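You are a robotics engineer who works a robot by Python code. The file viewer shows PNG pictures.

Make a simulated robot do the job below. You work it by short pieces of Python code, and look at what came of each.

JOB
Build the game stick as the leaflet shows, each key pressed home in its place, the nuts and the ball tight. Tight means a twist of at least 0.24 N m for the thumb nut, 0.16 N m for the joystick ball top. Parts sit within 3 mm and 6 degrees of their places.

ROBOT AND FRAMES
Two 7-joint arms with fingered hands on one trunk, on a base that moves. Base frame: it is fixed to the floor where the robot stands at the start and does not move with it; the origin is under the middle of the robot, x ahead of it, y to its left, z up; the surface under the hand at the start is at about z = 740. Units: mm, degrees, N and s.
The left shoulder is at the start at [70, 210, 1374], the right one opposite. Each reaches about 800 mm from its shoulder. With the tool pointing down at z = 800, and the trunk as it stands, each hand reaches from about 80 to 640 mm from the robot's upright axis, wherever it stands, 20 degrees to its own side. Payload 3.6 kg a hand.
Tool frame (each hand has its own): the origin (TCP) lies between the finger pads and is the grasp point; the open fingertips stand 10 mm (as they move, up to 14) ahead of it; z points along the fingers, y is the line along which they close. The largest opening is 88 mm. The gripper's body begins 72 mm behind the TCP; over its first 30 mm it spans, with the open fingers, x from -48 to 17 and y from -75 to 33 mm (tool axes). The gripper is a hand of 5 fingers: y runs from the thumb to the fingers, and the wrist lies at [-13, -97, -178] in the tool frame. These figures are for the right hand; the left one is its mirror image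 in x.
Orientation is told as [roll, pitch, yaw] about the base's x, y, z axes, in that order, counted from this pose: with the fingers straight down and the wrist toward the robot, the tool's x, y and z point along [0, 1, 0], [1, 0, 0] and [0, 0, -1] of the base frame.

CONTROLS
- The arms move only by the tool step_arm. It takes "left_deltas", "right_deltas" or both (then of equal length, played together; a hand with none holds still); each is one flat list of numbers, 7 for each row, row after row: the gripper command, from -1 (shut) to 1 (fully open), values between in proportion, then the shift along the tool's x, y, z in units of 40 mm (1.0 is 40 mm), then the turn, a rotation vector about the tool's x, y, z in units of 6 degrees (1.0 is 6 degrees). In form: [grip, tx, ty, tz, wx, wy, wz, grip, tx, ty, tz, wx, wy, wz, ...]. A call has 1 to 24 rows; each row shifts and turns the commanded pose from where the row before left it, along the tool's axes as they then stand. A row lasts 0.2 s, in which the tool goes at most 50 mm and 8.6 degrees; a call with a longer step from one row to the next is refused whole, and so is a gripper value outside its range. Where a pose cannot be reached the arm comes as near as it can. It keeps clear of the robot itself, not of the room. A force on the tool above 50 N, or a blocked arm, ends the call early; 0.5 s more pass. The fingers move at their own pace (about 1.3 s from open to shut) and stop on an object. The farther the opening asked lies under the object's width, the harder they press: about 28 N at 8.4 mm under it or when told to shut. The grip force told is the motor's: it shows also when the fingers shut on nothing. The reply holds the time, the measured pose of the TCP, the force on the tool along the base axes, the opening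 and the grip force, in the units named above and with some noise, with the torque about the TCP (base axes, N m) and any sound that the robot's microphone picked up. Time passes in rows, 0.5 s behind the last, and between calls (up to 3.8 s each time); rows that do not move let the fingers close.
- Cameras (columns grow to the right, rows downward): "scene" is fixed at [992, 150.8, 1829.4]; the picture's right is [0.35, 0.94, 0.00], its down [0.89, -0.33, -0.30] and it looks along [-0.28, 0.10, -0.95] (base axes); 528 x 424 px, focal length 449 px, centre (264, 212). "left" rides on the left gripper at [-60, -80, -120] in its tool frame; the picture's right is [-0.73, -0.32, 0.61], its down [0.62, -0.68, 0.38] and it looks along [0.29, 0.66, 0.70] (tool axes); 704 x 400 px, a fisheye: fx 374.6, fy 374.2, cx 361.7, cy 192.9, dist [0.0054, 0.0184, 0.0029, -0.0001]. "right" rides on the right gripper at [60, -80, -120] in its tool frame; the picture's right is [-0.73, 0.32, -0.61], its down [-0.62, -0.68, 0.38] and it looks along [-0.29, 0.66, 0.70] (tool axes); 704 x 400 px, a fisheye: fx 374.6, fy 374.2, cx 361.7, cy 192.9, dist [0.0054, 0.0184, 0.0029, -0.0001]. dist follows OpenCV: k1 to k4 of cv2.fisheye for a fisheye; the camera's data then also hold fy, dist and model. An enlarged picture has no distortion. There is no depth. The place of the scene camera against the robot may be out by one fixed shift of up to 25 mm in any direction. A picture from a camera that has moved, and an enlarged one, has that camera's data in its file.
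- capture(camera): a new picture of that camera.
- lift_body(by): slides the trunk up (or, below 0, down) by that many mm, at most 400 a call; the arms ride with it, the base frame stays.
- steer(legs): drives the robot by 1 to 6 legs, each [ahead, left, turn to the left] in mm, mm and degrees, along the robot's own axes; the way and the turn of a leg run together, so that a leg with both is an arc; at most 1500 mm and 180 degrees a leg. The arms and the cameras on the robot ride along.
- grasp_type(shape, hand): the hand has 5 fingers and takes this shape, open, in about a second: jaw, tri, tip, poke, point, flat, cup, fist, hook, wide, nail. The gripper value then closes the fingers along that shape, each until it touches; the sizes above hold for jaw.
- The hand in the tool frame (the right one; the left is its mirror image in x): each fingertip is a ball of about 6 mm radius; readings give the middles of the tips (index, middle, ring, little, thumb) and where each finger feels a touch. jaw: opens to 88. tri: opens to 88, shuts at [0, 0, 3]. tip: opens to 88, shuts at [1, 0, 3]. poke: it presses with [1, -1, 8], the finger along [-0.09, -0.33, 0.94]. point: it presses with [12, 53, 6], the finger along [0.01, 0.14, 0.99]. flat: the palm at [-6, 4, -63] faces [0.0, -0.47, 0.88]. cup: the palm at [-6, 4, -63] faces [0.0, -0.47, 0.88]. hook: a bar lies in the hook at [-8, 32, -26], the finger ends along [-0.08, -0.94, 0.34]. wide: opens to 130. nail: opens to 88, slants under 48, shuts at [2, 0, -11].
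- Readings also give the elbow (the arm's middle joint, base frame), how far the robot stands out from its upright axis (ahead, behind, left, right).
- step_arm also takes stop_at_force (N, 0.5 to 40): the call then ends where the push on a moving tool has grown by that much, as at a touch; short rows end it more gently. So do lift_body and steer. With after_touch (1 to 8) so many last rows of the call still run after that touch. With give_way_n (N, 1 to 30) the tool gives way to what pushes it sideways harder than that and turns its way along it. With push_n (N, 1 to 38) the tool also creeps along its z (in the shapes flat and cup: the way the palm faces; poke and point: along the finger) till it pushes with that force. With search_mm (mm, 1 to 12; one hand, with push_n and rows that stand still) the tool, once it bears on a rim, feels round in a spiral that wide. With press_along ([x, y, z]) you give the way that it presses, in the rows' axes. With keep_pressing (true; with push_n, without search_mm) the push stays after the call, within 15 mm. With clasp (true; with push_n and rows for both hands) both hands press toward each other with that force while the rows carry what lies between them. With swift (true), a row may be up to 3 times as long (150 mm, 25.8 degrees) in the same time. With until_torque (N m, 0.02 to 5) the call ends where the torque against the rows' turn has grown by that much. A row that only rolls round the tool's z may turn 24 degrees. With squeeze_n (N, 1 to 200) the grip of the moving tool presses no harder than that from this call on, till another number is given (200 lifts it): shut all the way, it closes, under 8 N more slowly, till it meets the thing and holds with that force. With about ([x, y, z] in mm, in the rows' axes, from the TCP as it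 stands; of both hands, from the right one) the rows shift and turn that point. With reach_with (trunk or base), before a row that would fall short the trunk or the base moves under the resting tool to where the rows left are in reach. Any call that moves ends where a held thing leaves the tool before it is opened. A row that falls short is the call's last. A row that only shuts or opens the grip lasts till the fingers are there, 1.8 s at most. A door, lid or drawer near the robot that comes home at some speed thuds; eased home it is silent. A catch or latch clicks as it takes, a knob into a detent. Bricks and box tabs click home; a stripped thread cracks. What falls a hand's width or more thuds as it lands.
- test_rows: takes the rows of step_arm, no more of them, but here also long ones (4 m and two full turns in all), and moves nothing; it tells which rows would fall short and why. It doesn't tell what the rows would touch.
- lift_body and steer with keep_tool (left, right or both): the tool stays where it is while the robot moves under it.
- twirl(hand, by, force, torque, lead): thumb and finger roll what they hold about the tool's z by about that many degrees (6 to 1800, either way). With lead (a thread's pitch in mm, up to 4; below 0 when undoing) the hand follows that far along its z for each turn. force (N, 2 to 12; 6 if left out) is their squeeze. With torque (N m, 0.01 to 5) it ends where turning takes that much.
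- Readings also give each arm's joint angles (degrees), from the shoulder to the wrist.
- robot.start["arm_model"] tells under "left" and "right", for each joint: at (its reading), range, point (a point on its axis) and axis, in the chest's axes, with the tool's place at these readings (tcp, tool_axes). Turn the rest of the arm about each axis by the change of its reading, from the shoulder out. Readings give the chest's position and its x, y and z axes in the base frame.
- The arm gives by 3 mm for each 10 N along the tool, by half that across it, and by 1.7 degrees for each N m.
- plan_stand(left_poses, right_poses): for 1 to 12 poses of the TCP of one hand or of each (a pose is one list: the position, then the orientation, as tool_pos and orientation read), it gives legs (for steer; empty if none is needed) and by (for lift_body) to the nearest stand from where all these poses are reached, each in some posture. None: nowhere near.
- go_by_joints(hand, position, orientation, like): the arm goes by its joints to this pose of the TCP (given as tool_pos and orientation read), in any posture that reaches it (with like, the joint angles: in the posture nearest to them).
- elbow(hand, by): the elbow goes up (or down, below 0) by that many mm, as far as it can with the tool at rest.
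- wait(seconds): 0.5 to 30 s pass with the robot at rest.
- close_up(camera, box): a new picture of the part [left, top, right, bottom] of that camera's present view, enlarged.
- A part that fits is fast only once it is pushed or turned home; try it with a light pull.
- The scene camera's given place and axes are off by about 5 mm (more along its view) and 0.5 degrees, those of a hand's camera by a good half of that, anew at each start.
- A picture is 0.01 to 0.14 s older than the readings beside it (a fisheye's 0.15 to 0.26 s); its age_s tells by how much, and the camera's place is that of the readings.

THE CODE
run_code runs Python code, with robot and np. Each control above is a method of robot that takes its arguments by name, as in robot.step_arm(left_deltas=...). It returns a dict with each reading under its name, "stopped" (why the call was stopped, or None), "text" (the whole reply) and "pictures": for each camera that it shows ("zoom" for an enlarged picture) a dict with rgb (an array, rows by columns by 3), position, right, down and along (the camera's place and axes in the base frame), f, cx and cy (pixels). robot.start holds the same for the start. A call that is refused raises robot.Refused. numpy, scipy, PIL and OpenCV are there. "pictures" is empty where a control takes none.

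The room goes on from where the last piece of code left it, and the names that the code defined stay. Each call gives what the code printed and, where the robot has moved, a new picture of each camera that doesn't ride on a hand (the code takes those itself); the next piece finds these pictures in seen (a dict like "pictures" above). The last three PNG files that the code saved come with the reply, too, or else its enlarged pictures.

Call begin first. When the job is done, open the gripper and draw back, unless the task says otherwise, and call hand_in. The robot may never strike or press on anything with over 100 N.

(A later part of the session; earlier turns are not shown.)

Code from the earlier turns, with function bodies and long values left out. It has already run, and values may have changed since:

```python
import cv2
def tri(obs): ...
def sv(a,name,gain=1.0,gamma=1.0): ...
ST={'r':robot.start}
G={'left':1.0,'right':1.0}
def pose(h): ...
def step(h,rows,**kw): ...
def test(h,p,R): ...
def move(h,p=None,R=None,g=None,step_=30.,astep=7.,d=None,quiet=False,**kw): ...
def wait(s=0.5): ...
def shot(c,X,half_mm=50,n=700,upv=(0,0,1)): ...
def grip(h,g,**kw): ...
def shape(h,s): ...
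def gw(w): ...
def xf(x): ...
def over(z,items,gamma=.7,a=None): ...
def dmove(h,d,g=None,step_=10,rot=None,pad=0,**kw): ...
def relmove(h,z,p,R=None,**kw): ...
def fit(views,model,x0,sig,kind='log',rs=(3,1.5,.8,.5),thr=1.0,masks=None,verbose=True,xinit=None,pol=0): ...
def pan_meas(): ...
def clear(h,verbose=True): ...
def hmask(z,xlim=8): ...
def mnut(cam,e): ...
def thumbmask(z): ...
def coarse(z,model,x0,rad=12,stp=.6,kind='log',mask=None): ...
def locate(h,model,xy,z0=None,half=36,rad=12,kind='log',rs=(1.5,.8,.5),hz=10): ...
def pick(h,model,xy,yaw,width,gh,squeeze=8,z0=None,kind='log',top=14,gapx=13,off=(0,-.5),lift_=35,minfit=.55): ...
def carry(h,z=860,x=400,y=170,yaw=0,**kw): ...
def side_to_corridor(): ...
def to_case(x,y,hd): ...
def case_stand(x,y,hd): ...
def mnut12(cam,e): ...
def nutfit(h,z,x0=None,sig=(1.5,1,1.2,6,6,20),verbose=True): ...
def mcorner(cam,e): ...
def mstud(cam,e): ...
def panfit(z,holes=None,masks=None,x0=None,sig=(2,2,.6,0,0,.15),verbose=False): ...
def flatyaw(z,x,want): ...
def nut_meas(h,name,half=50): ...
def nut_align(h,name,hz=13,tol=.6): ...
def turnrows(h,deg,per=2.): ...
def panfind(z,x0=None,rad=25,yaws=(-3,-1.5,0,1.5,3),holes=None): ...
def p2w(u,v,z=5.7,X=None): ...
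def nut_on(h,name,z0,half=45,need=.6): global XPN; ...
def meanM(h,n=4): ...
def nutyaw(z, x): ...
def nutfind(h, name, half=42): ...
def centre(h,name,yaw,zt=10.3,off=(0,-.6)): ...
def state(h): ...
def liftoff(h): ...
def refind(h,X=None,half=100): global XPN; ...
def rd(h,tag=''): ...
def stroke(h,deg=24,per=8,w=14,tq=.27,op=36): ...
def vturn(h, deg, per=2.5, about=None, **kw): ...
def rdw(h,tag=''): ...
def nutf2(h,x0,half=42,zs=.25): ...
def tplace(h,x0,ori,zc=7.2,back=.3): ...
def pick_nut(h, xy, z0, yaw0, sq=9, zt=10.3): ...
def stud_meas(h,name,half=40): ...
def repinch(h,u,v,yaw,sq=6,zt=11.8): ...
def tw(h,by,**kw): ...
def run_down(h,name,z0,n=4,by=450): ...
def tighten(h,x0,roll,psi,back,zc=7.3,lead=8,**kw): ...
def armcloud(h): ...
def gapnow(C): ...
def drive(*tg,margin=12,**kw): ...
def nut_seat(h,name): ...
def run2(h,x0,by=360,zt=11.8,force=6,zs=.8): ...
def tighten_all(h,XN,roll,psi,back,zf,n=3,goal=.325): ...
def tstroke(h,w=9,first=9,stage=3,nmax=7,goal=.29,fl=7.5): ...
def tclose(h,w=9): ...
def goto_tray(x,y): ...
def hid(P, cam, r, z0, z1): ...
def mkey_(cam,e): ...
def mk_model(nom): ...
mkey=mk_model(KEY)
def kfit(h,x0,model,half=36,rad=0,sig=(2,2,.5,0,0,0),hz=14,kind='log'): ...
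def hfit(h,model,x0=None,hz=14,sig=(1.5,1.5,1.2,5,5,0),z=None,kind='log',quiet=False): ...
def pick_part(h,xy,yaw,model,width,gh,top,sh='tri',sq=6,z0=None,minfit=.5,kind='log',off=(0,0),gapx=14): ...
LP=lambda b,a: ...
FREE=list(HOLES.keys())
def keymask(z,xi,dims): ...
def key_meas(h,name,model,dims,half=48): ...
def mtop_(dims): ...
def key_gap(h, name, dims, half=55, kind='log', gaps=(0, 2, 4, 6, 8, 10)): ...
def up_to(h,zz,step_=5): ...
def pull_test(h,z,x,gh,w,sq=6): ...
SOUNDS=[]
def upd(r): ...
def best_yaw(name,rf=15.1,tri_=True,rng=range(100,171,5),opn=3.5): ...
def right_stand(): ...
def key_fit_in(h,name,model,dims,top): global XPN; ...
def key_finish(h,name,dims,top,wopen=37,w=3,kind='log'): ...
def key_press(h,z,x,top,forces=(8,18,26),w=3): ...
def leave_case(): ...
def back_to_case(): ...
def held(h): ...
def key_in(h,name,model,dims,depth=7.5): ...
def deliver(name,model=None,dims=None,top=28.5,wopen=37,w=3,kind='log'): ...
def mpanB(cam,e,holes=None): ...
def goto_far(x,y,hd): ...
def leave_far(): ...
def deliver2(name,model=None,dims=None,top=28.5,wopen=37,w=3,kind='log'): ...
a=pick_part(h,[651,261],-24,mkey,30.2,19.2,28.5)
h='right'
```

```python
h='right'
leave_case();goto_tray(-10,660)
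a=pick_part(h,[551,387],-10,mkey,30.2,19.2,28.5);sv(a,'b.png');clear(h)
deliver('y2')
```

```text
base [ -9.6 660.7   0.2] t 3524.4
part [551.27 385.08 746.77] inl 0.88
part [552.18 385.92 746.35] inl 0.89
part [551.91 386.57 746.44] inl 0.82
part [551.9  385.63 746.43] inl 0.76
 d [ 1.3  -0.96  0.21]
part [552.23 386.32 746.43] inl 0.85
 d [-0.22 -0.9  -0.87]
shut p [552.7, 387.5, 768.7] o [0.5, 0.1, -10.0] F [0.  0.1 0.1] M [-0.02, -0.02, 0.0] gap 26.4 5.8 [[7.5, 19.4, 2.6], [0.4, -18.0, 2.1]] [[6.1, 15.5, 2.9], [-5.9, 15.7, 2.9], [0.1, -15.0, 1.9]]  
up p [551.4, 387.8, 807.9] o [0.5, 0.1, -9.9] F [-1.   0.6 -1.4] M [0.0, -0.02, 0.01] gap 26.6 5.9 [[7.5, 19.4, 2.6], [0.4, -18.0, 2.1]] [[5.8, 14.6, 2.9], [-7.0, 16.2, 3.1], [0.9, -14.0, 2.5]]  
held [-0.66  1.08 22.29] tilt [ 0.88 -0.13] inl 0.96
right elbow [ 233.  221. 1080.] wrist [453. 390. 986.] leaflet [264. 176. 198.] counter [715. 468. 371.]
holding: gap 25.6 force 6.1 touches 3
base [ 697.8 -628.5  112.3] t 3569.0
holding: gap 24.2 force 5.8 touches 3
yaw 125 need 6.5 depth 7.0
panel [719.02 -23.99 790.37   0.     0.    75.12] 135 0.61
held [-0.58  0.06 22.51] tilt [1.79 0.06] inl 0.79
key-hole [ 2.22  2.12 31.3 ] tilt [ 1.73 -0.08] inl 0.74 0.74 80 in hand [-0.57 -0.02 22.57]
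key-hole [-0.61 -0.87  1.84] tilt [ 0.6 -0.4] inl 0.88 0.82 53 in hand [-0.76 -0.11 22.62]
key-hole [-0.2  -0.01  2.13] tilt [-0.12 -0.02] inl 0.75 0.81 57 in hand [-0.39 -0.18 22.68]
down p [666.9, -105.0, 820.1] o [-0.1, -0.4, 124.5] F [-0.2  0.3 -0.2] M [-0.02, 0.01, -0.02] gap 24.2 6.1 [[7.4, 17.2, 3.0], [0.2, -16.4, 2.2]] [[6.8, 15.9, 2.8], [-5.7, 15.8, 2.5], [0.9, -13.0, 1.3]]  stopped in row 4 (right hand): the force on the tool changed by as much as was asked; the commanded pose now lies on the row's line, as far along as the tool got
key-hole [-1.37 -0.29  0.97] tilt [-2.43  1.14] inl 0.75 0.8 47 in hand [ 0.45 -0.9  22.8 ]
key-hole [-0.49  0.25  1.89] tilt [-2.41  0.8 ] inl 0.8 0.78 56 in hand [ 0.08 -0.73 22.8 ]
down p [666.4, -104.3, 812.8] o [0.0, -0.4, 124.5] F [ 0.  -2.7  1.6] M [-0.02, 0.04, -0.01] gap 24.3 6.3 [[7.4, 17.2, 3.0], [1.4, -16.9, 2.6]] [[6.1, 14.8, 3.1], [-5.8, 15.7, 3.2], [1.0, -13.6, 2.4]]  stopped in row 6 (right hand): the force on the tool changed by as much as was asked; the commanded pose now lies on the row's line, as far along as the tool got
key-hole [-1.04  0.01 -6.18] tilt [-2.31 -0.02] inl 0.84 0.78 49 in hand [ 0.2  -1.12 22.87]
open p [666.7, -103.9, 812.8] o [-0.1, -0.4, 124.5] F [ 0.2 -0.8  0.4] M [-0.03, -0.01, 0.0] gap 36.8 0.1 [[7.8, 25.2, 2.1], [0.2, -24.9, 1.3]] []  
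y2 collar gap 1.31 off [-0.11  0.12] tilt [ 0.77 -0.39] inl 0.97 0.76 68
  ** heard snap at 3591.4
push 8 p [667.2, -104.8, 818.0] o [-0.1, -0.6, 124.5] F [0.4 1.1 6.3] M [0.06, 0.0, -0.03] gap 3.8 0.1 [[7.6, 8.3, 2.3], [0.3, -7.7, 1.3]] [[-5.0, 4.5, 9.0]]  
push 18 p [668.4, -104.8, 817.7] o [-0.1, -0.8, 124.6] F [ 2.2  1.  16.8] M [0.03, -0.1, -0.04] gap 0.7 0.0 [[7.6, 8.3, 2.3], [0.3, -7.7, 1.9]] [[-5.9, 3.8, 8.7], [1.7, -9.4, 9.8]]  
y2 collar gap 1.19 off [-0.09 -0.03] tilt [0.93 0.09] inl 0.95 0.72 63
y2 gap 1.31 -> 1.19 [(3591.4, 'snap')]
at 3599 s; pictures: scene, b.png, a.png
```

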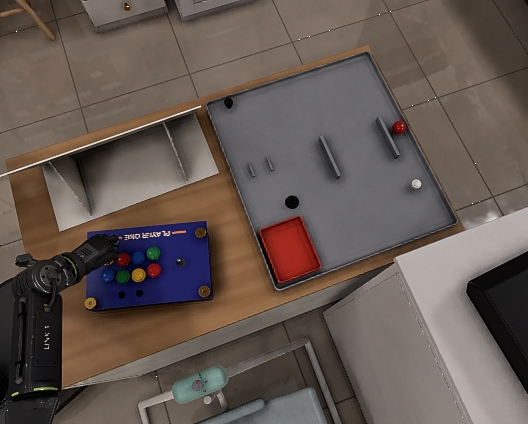

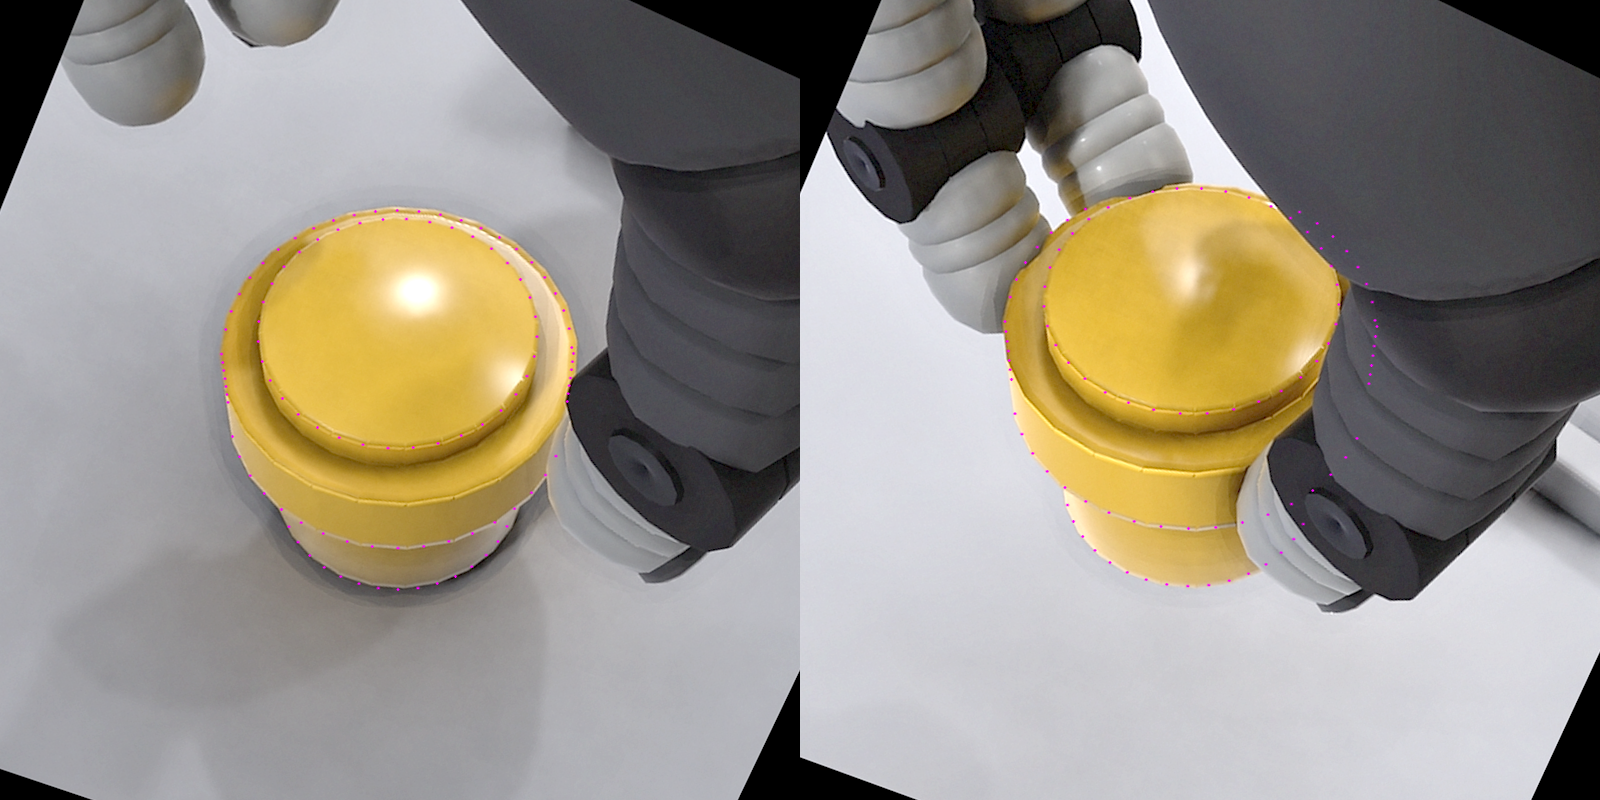

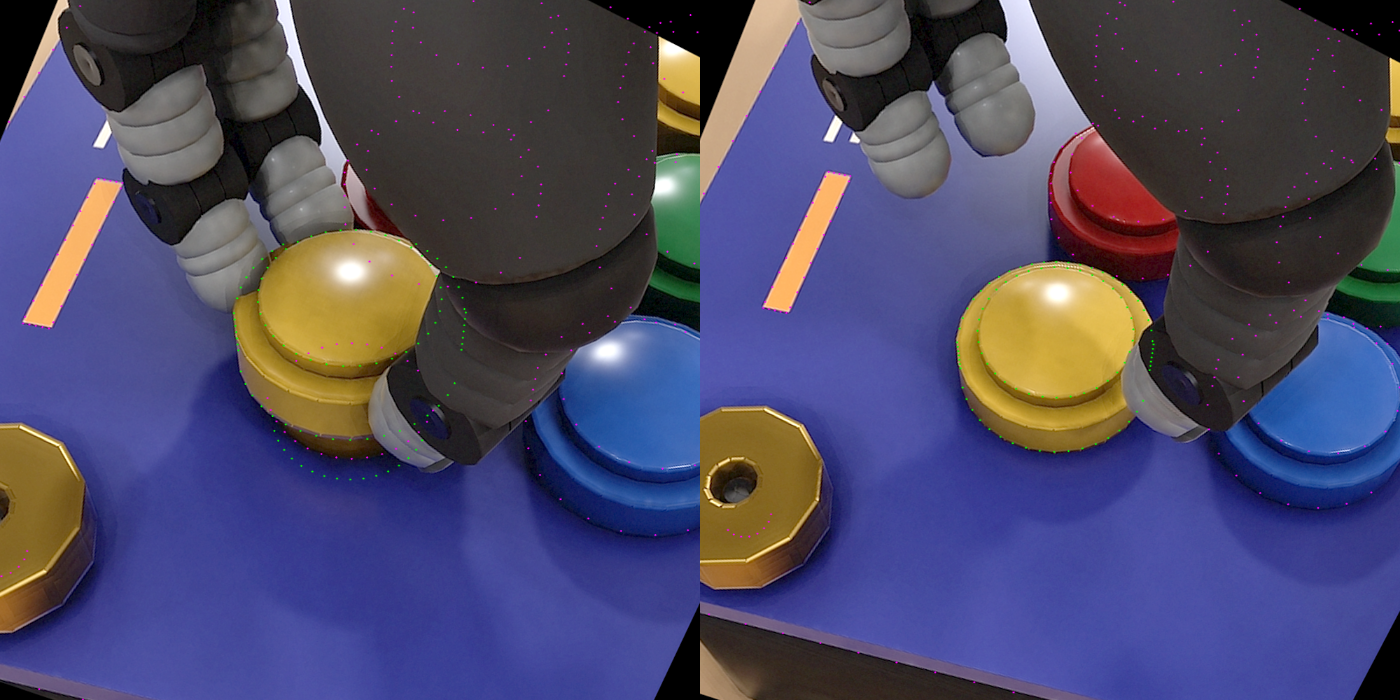

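```python
h='right'
leave_case();goto_far(400,1060,-23)
move(h,[735,660,830],[0,0,-30],step_=20,quiet=True)
wait();z1=shot(h,[737,662,758],32,800)
move(h,[790,590,805],[0,0,-35],step_=15,quiet=True,stop_at_force=4);clear(h)
move(h,[720,655,803],[0,0,-35],step_=15,quiet=True,stop_at_force=4) if False else None
move(h,[672,660,805],[0,0,-20],step_=15,quiet=True,stop_at_force=4) if False else None
wait();z2=shot(h,[737,662,758],32,800)
sv(np.hstack([over(z1,[],gamma=.7),over(z2,[],gamma=.7)]),'a.png');print(z1['position'],z2['position'])
```

```text
base [ 396.5 1062.5  -23.2] t 3633.6
right elbow [ 437.  564. 1075.] wrist [704. 639. 983.] leaflet [383. 383. 495.] counter [483. 216. 129.]
[693.89 745.19 946.83] [759.3  683.73 923.06]
at 3641 s; pictures: scene, a.png
```

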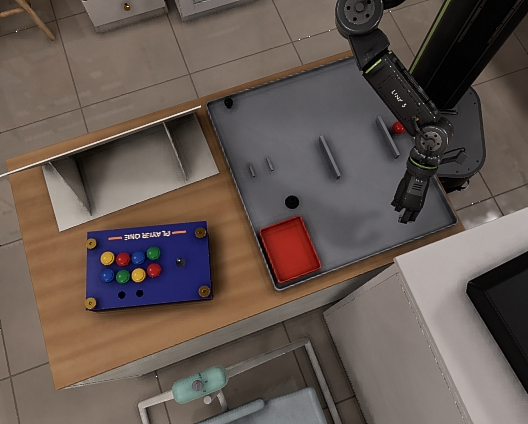

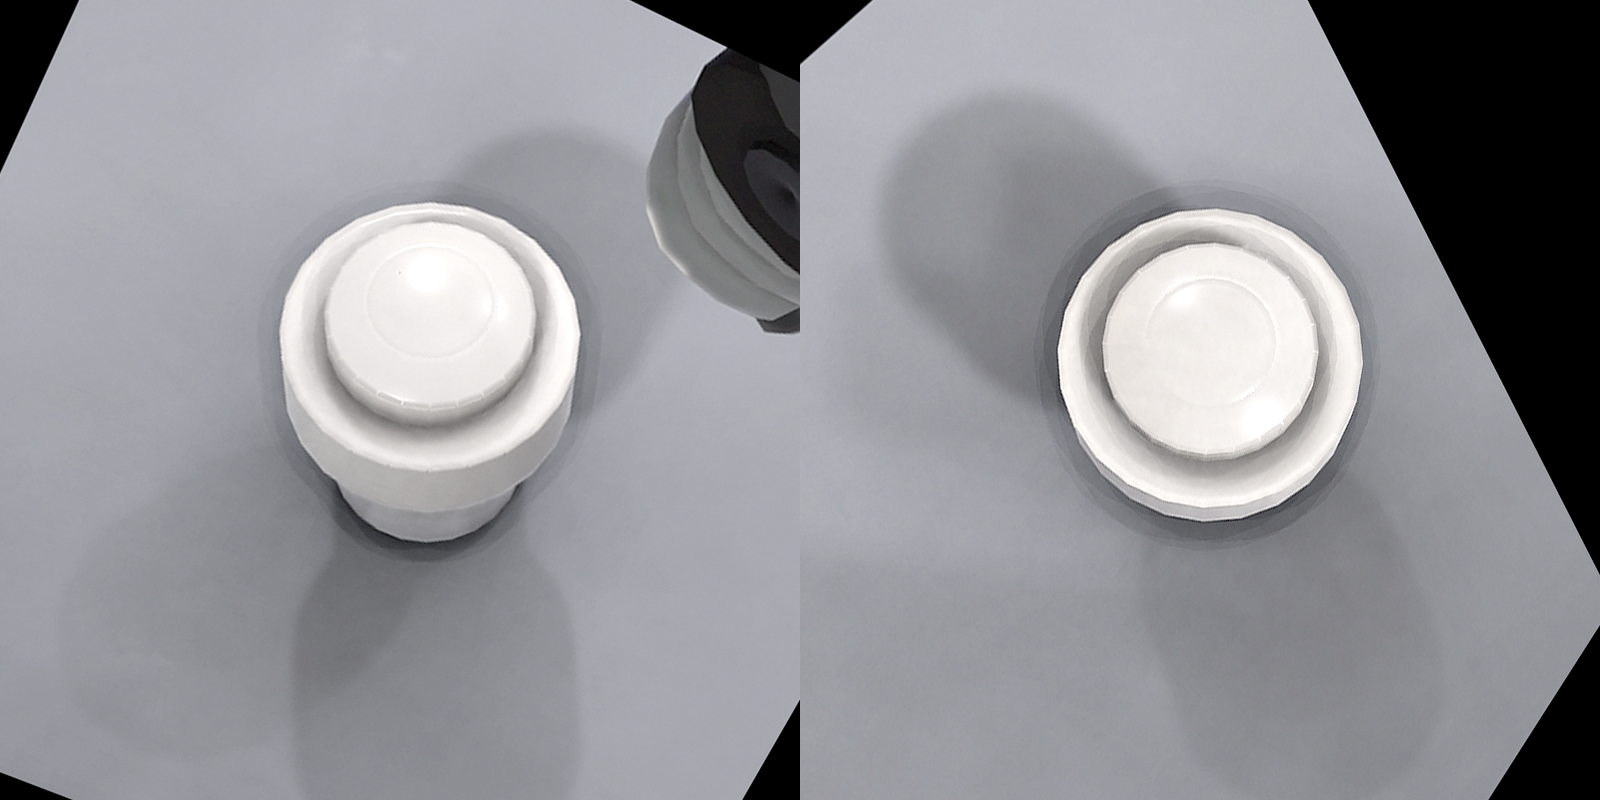

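```python
X,res=tri([(z1,430,315),(z2,410,350)]);print(X,res)
nom=[7.7,11.2,15.5,23.8,7.8,26.4];m=mk_model(nom)
x=np.r_[X[:2],746.5,0,0,0,nom]
for it in range(2):x=fit([z1,z2],m,x,[2,2,.3,0,0,0,1,1,.6,.6,1,.6],rs=(2,1.2,.8,.4))
sv(np.hstack([over(z,[(m,x)],gamma=.9) for z in (z1,z2)]),'a.png');XW=x.copy()
```

```text
[735.36 661.36 772.22] [0.56 0.56]
fit [735.03 661.22 746.42   0.     0.     0.     7.69  11.45  15.71  23.89   8.2   25.72] inl 122/197 sd [0.08 0.11 0.25 0.2  0.09 0.43 0.38 0.09 0.36]
fit [735.01 661.17 746.36   0.     0.     0.     7.71  11.44  15.79  23.95   8.13  25.3 ] inl 126/197 sd [0.07 0.11 0.25 0.2  0.09 0.42 0.37 0.09 0.36]
at 3641 s; pictures: a.png
```

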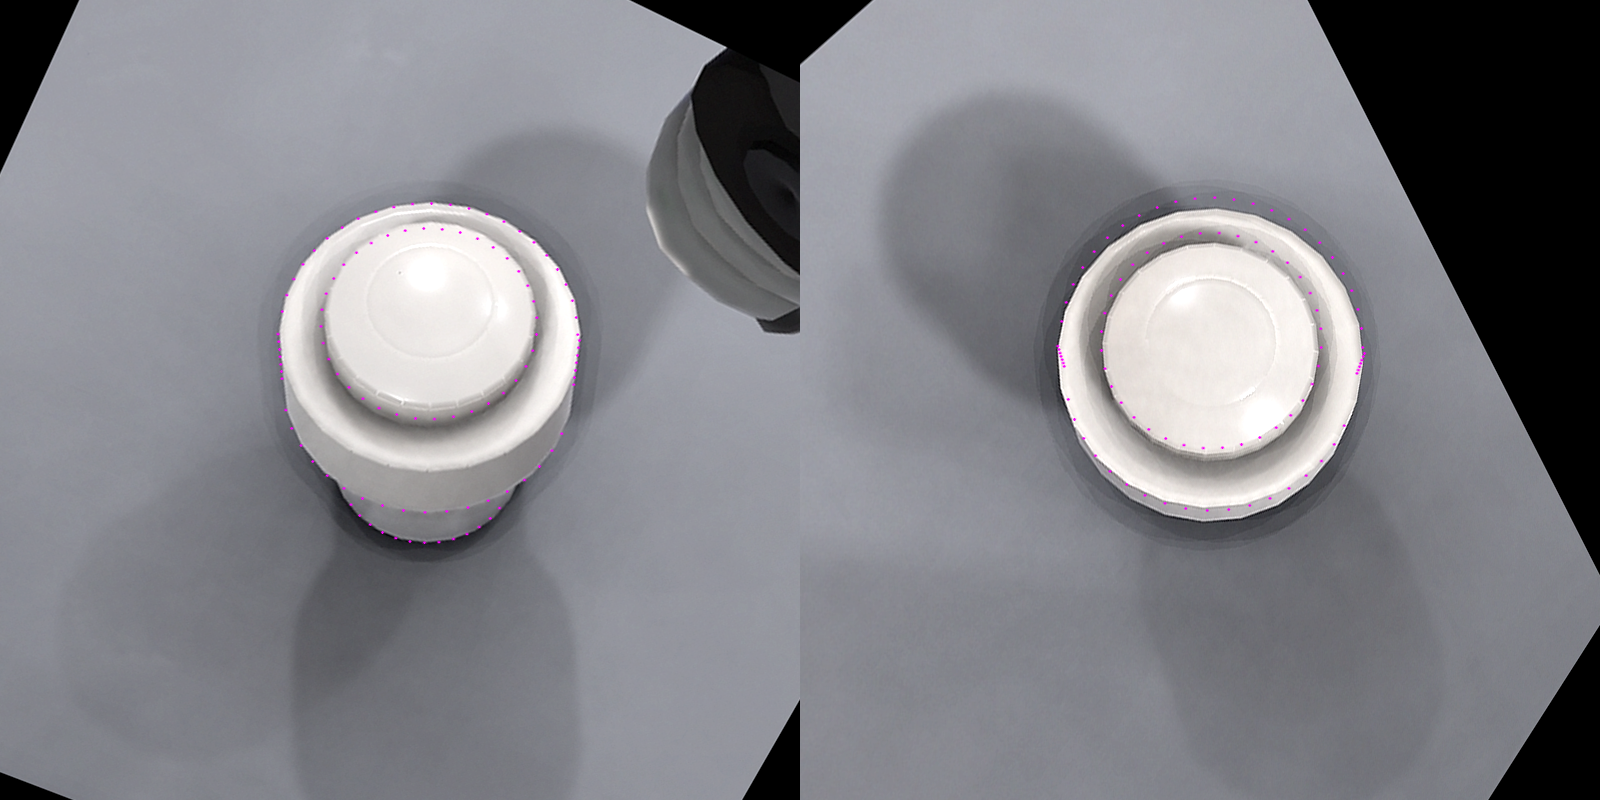

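```python
SK=[7.65,11.2,15.5,23.8,7.8,26.4];mskey=mk_model(SK)
h='right'
a=pick_part(h,XW[:2],-30,mskey,22.4,19.2,28.5,minfit=.45,off=(0,0));sv(a,'b.png');clear(h)
```

```text
part [735.83 661.58 746.78] inl 0.84
part [735.96 661.34 746.78] inl 0.82
part [736.38 661.43 746.45] inl 0.76
 d [-1.2  -1.41 -1.34]
part [736.37 662.75 746.46] inl 0.81
 d [-0.68 -0.35  0.92]
shut p [737.5, 662.5, 767.4] o [0.0, -0.1, -30.0] F [-0.1 -0.1  0.2] M [0.01, 0.02, 0.03] gap 19.9 5.3 [[8.2, 14.5, 3.2], [0.1, -15.1, 2.1]] [[4.9, 11.1, 3.6], [-4.6, 10.6, 2.7], [-0.1, -10.3, 2.2]]  
up p [735.7, 662.8, 806.2] o [0.0, -0.1, -30.0] F [ 0.6  0.1 -0.1] M [0.01, -0.01, 0.0] gap 19.6 6.1 [[8.2, 14.5, 3.2], [0.1, -15.1, 2.1]] [[4.7, 11.0, 3.5], [-5.2, 11.3, 3.7], [-0.9, -9.8, 2.1]]  
held [-0.5   0.4  20.66] tilt [0.99 0.16] inl 0.98
right elbow [ 404.  562. 1073.] wrist [646. 700. 984.] leaflet [386. 386. 530.] counter [516. 274. 183.]
at 3654 s; pictures: scene, b.png
```

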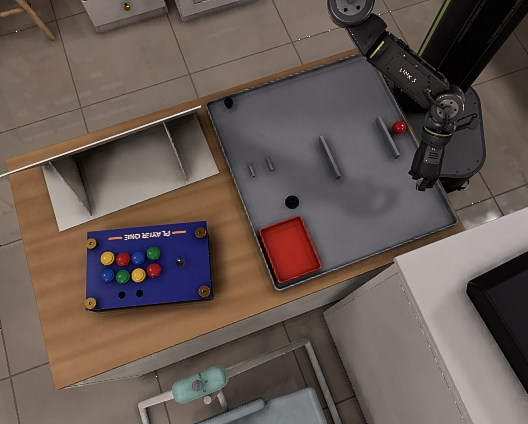

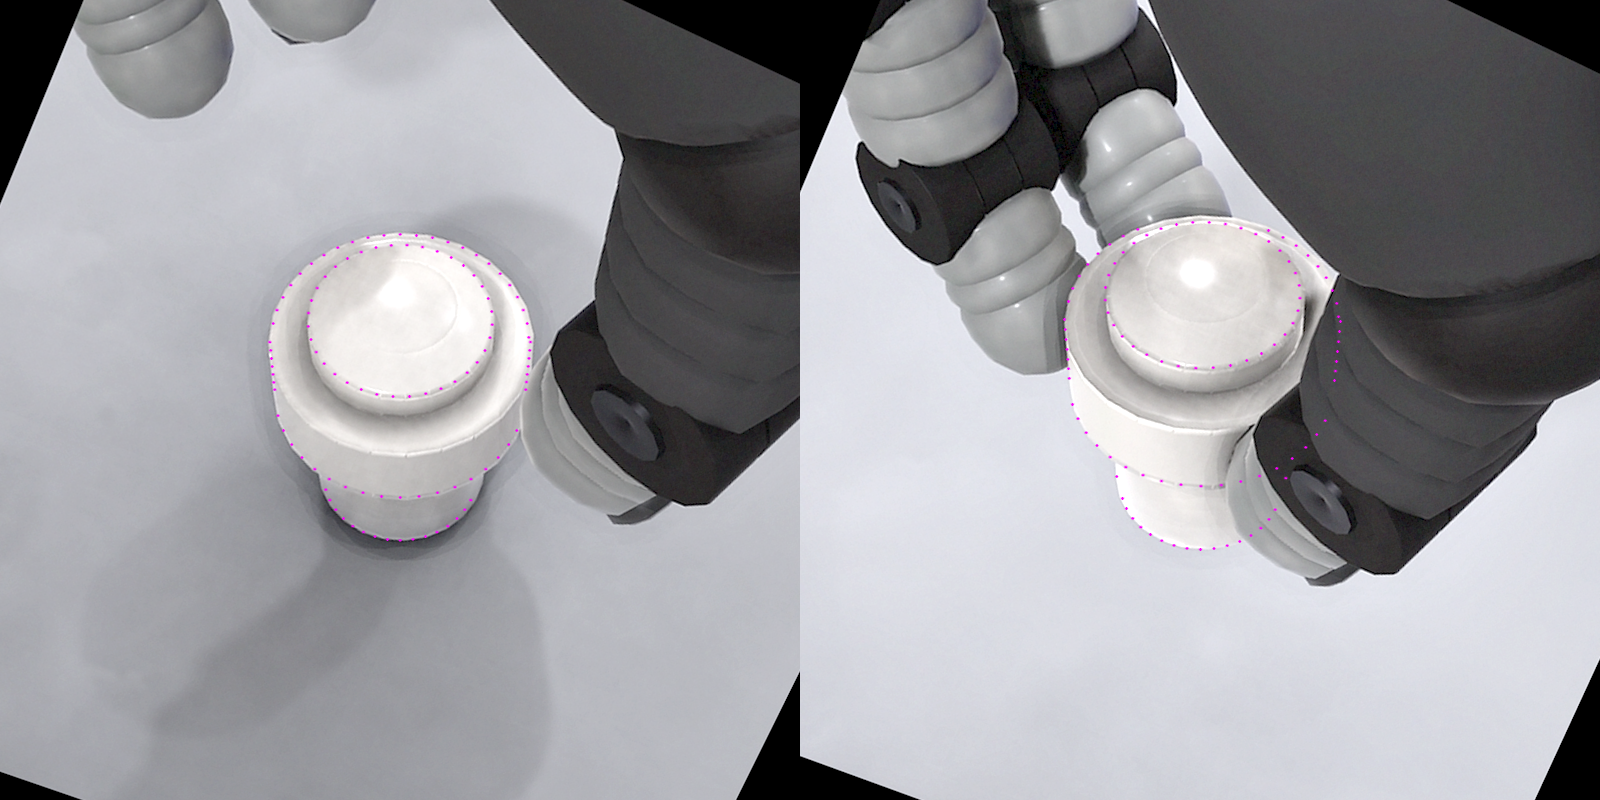

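```python
def poke_press(h,name,dims,top,kind='log',forces=(8,18,26)):
    n0=len(SOUNDS);up_to(h,850,8);shape(h,'poke');grip(h,1);wait()
    z,x,g0,a=key_gap(h,name,dims,kind=kind);R=pose(h)[1];cen=np.array([2.5,2.5,0])
    relmove(h,z,x[:3]+[0,0,top+9+8]-R@cen,step_=6,pad=1,stop_at_force=3)
    wait();z=shot(h,x[:3]+[0,0,top],30,600);b=over(z,[],gamma=.6);print('tips',ST['r'][h+'_fingertips'][0],'key in tool',z['tR'].T@(x[:3]+[0,0,top]-z['tp']))
    dmove(h,[0,0,-13],step_=1.5,stop_at_force=2);rdw(h,'touch')
    for f in forces:
        r=step(h,[[G[h],0,0,0,0,0,0]]*8,push_n=f,press_along=[0,0,1]);rdw(h,'push %d'%f)
        if len(SOUNDS)>n0 and f>=18:break
    up_to(h,850,8);shape(h,'tri');grip(h,gw(39));return b
def small_finish(h,name,kind='log'):
    n0=len(SOUNDS);grip(h,gw(30));rdw(h,'open');up_to(h,832,4)
    z,x,g0,a=key_gap(h,name,SK,kind=kind)
    if g0>4 or max(abs(x[3:5]))>4:sv(a,'a.png');raise RuntimeError('key did not sink')
    b=poke_press(h,name,SK,28.5,kind)
    z,x,g1,a=key_gap(h,name,SK,kind=kind);print(name,'gap',round(g0,2),'->',round(g1,2),SOUNDS[n0:]);FREE.remove(name)
    return np.hstack([cv2.resize(b,(700,700)),cv2.resize(a,(700,700))])
h='right'
leave_far();back_to_case();held(h)
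a,c=key_fit_in(h,'wh',mskey,SK,28.5);sv(a,'b.png')
sv(small_finish(h,'wh'),'a.png')
```

```text
holding: gap 17.5 force 6.0 touches 3
base [ 702.6 -635.2  111.7] t 3689.5
holding: gap 17.0 force 5.5 touches 3
yaw 120 need 6.5 depth 7.0
panel [718.79 -23.35 789.52   0.     0.    75.56] 179 0.64
held [-1.03  0.14 20.66] tilt [ 0.54 -0.71] inl 0.86
key-hole [ 0.1   0.46 34.82] tilt [ 0.54 -0.74] inl 0.86 0.69 90 in hand [-1.01  0.13 20.66]
key-hole [-0.11 -0.13  2.71] tilt [-0.15 -1.31] inl 0.88 0.68 75 in hand [-1.01  0.08 20.66]
down p [766.7, -57.8, 812.6] o [0.0, 0.0, 120.2] F [ 0.4 -1.8 -0.4] M [0.01, 0.01, 0.04] gap 18.4 5.8 [[6.9, 13.0, 3.8], [1.7, -14.8, 2.4]] [[4.5, 10.3, 2.5], [-4.5, 11.0, 2.4], [0.3, -10.0, 2.0]]  stopped in row 7 (right hand): the force on the tool changed by as much as was asked; the commanded pose now lies on the row's line, as far along as the tool got
key-hole [ 0.75  0.57 -2.88] tilt [ 1.67 -2.23] inl 0.77 0.57 59 in hand [-1.49  0.16 20.63]
open p [766.8, -57.5, 812.6] o [0.0, -0.1, 120.2] F [-0.  -0.5 -0. ] M [-0.02, -0.02, -0.01] gap 29.6 0.0 [[8.1, 19.5, 3.8], [0.1, -21.1, 2.1]] []  
wh collar gap 8.03 off [-0.01  0.03] tilt [ 0.05 -0.26] inl 0.5 0.61 89
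Traceback (most recent call last):
  File "code244", line 22, in <module>
    sv(small_finish(h,'wh'),'a.png')
       ~~~~~~~~~~~~^^^^^^^^
  File "code244", line 15, in small_finish
    if g0>4 or max(abs(x[3:5]))>4:sv(a,'a.png');raise RuntimeError('key did not sink')
                                                ^^^^^^^^^^^^^^^^^^^^^^^^^^^^^^^^^^^^^^
RuntimeError: key did not sink
at 3703 s; pictures: scene, b.png, a.png
```

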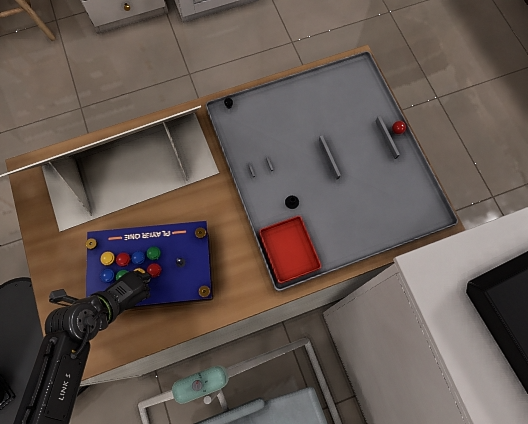

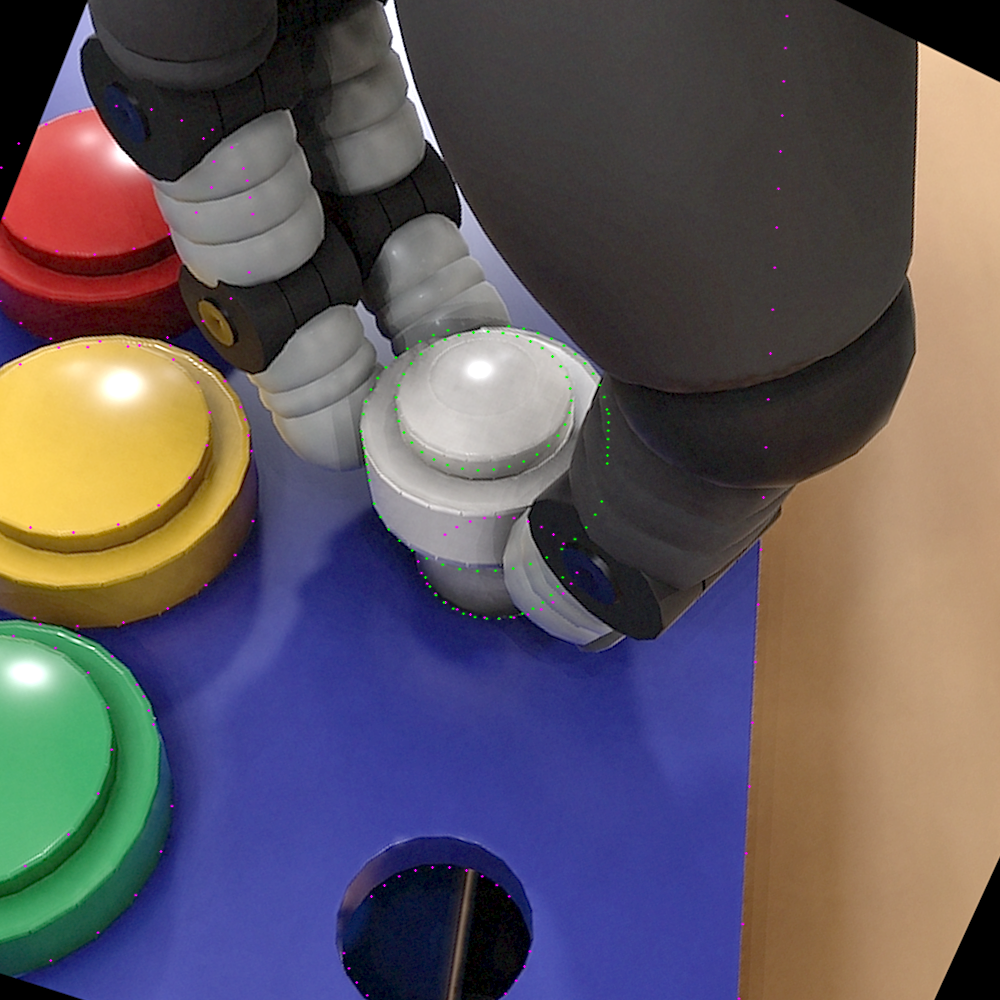

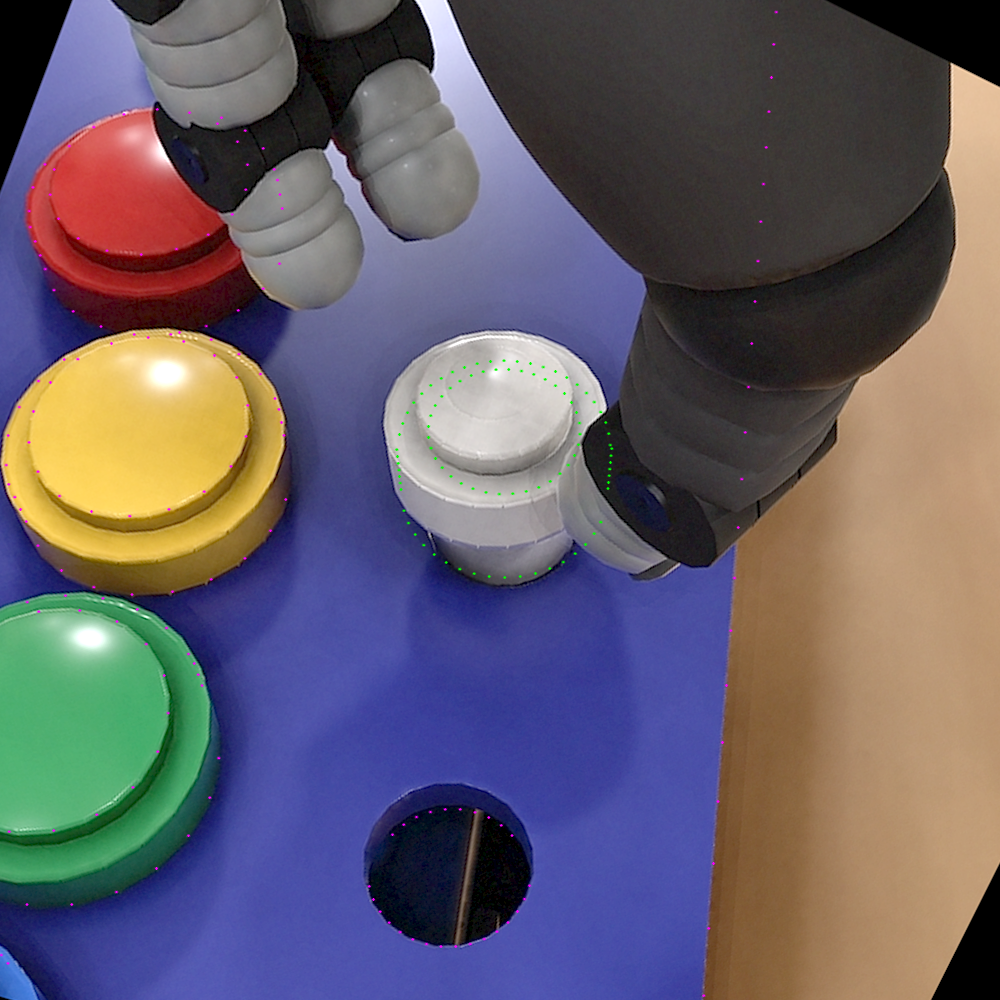

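```python
import inspect,time
h='right'
up_to(h,845,6)
z,x,g0,a=key_gap(h,'wh',SK,gaps=(8,10,12,14,16))
sv(a,'a.png');print(x, ST['r']['right_fingertips'])
```

```text
wh collar gap 13.6 off [-0.1   0.36] tilt [-0.06 -1.3 ] inl 0.7 0.63 92
[767.36 -57.21 793.32  -0.06  -1.3    0.  ] [[8.1, 19.5, 3.8], [-7.4, 21.0, 3.3], [-21.2, -6.0, -45.6], [-30.5, -6.8, -52.0], [0.1, -21.1, 2.1]]
at 3705 s; pictures: scene, a.png
```

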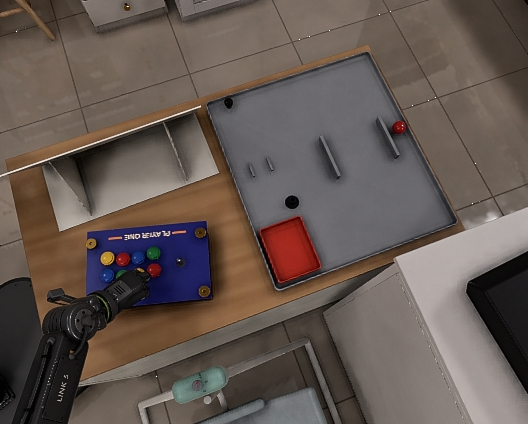

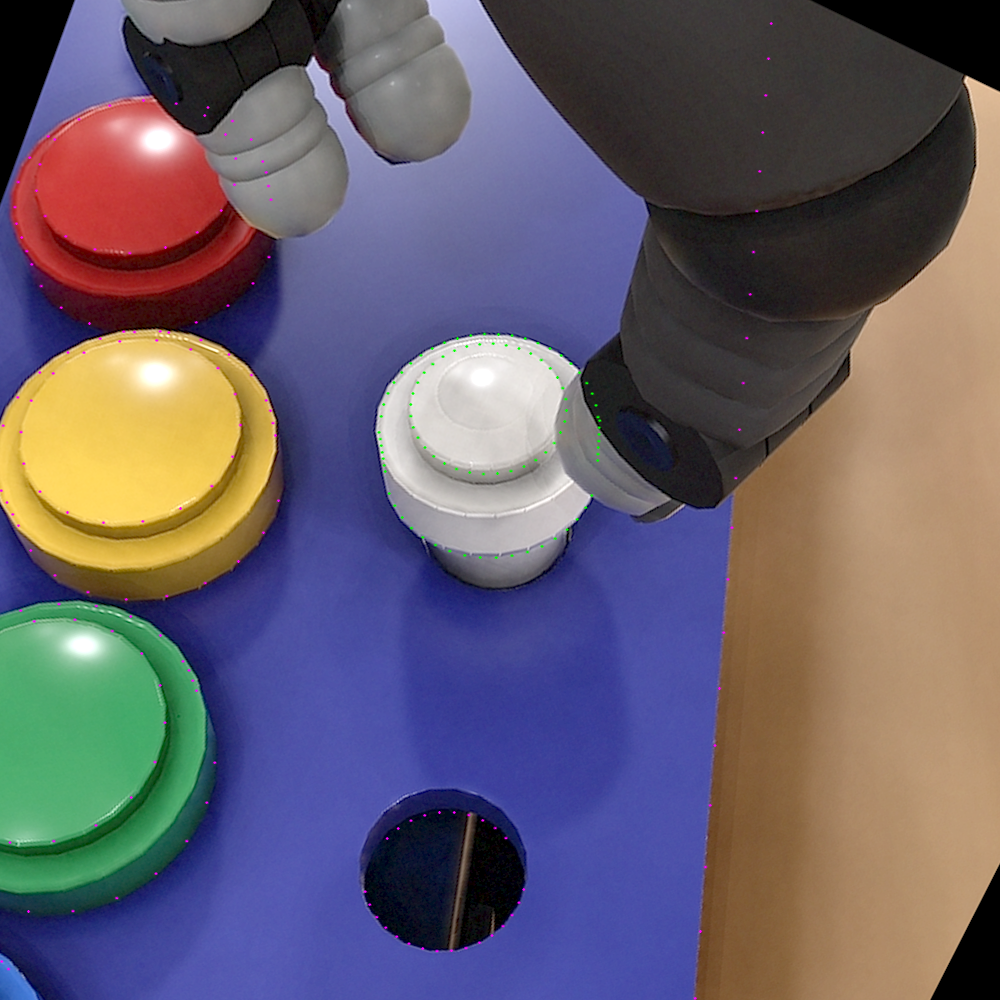

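```python
up_to(h,865,8);shape(h,'poke');grip(h,1);wait()
print(ST['r']['right_fingertips'])
z,x,g0,a=key_gap(h,'wh',SK,gaps=(10,12,14,16));R=pose(h)[1];cen=np.array([2.5,2.5,0]);top=28.5
relmove(h,z,x[:3]+[0,0,top+9+6]-R@cen,step_=6,pad=1,stop_at_force=2)
wait();z=shot(h,x[:3]+[0,0,top],30,700);b=over(z,[],gamma=.6);print('tips',ST['r'][h+'_fingertips'][0],'key in tool',z['tR'].T@(x[:3]+[0,0,top]-z['tp']))
sv(np.hstack([cv2.resize(a,(700,700)),b]),'a.png')
```

```text
[[2.3, 0.2, 3.1], [-6.6, -3.2, -39.5], [-20.9, -6.0, -45.9], [-31.2, -8.4, -51.7], [6.8, -2.3, -34.4]]
wh collar gap 13.97 off [-0.09  0.34] tilt [-0.58 -1.64] inl 0.87 0.64 101
tips [2.3, 0.2, 3.1] key in tool [ 3.96  3.17 13.63]
at 3711 s; pictures: scene, a.png
```

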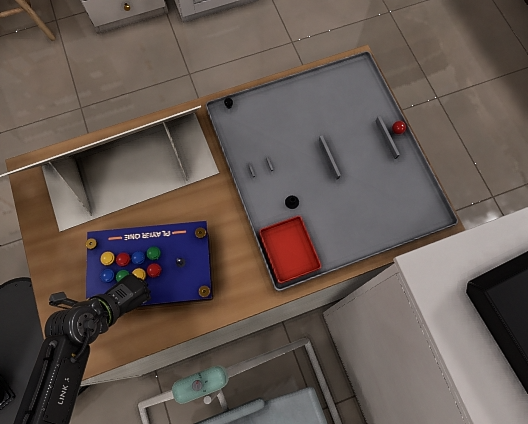

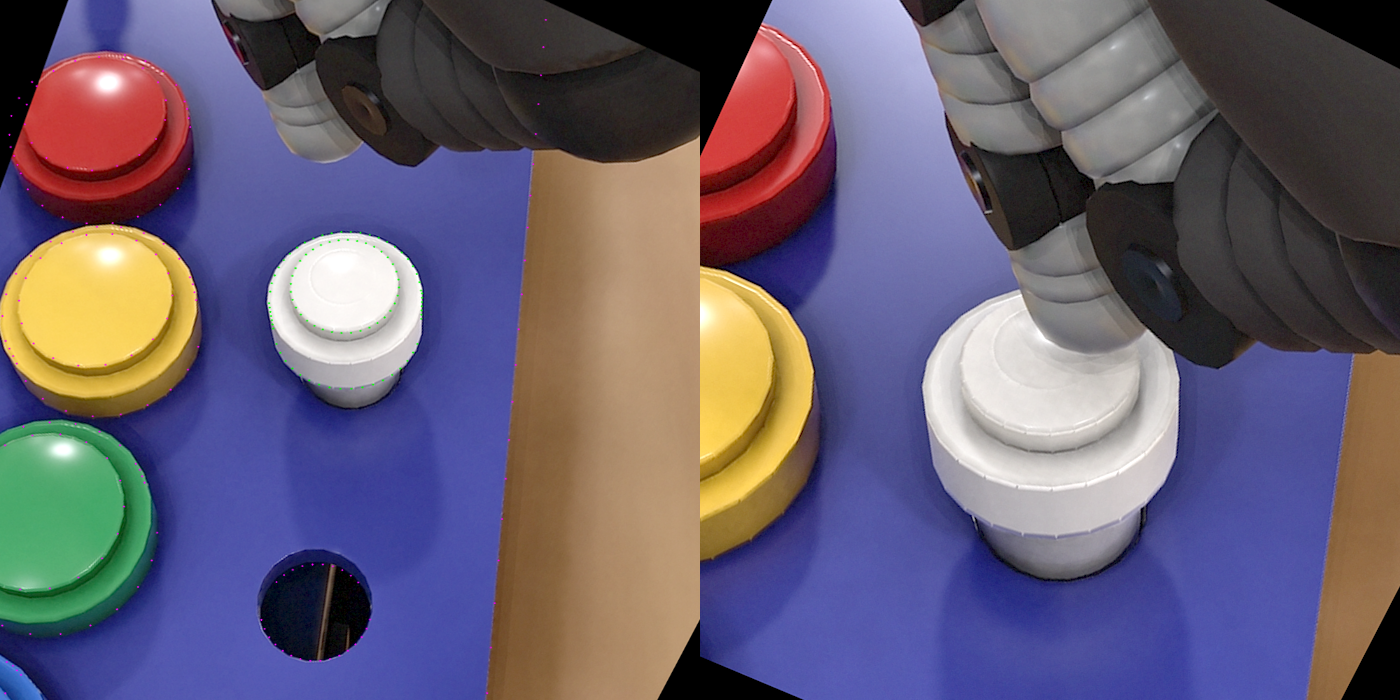

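```python
R=pose(h)[1]
dmove(h,R@np.array([1.6,2.5,0]),step_=2,pad=1)
n0=len(SOUNDS)
r=dmove(h,[0,0,-12],step_=1.5,stop_at_force=2.5);rdw(h,'touch');print(r['stopped'])
z=shot(h,x[:3]+[0,0,top-10],30,700);b=over(z,[],gamma=.6);sv(b,'a.png');print(ST['r']['right_fingertips'][0])
```

```text
touch p [768.6, -56.7, 827.6] o [0.0, -0.1, 120.2] F [ 0.5 -0.5  0.4] M [0.05, -0.01, 0.0] gap 0.0 0.1 [[2.3, 0.2, 3.1], [6.8, -2.3, -34.4]] []  stopped in row 8 (right hand): the force on the tool changed by as much as was asked; the commanded pose now lies on the row's line, as far along as the tool got
stopped in row 8 (right hand): the force on the tool changed by as much as was asked; the commanded pose now lies on the row's line, as far along as the tool got
[2.3, 0.2, 3.1]
at 3714 s; pictures: scene, a.png
```

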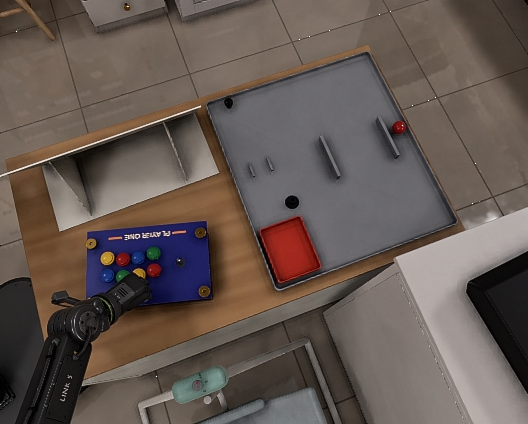

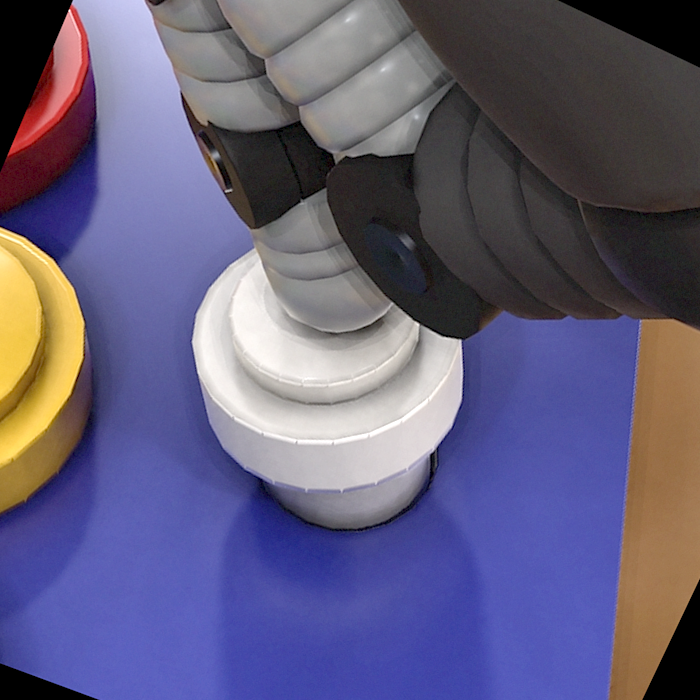

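```python
z,x,g0,a=key_gap(h,'wh',SK,gaps=(8,10,12,14))
print(x,'key top in tool',z['tR'].T@(x[:3]+xf(x)[1]@[0,0,top]-z['tp']));sv(a,'a.png')
```

```text
wh collar gap 10.1 off [-0.05  0.06] tilt [ 0.03 -0.45] inl 0.51 0.63 93
[767.28 -56.51 789.06   0.03  -0.45   0.  ] key top in tool [ 1.51  0.35 10.13]
at 3715 s; pictures: scene, a.png
```

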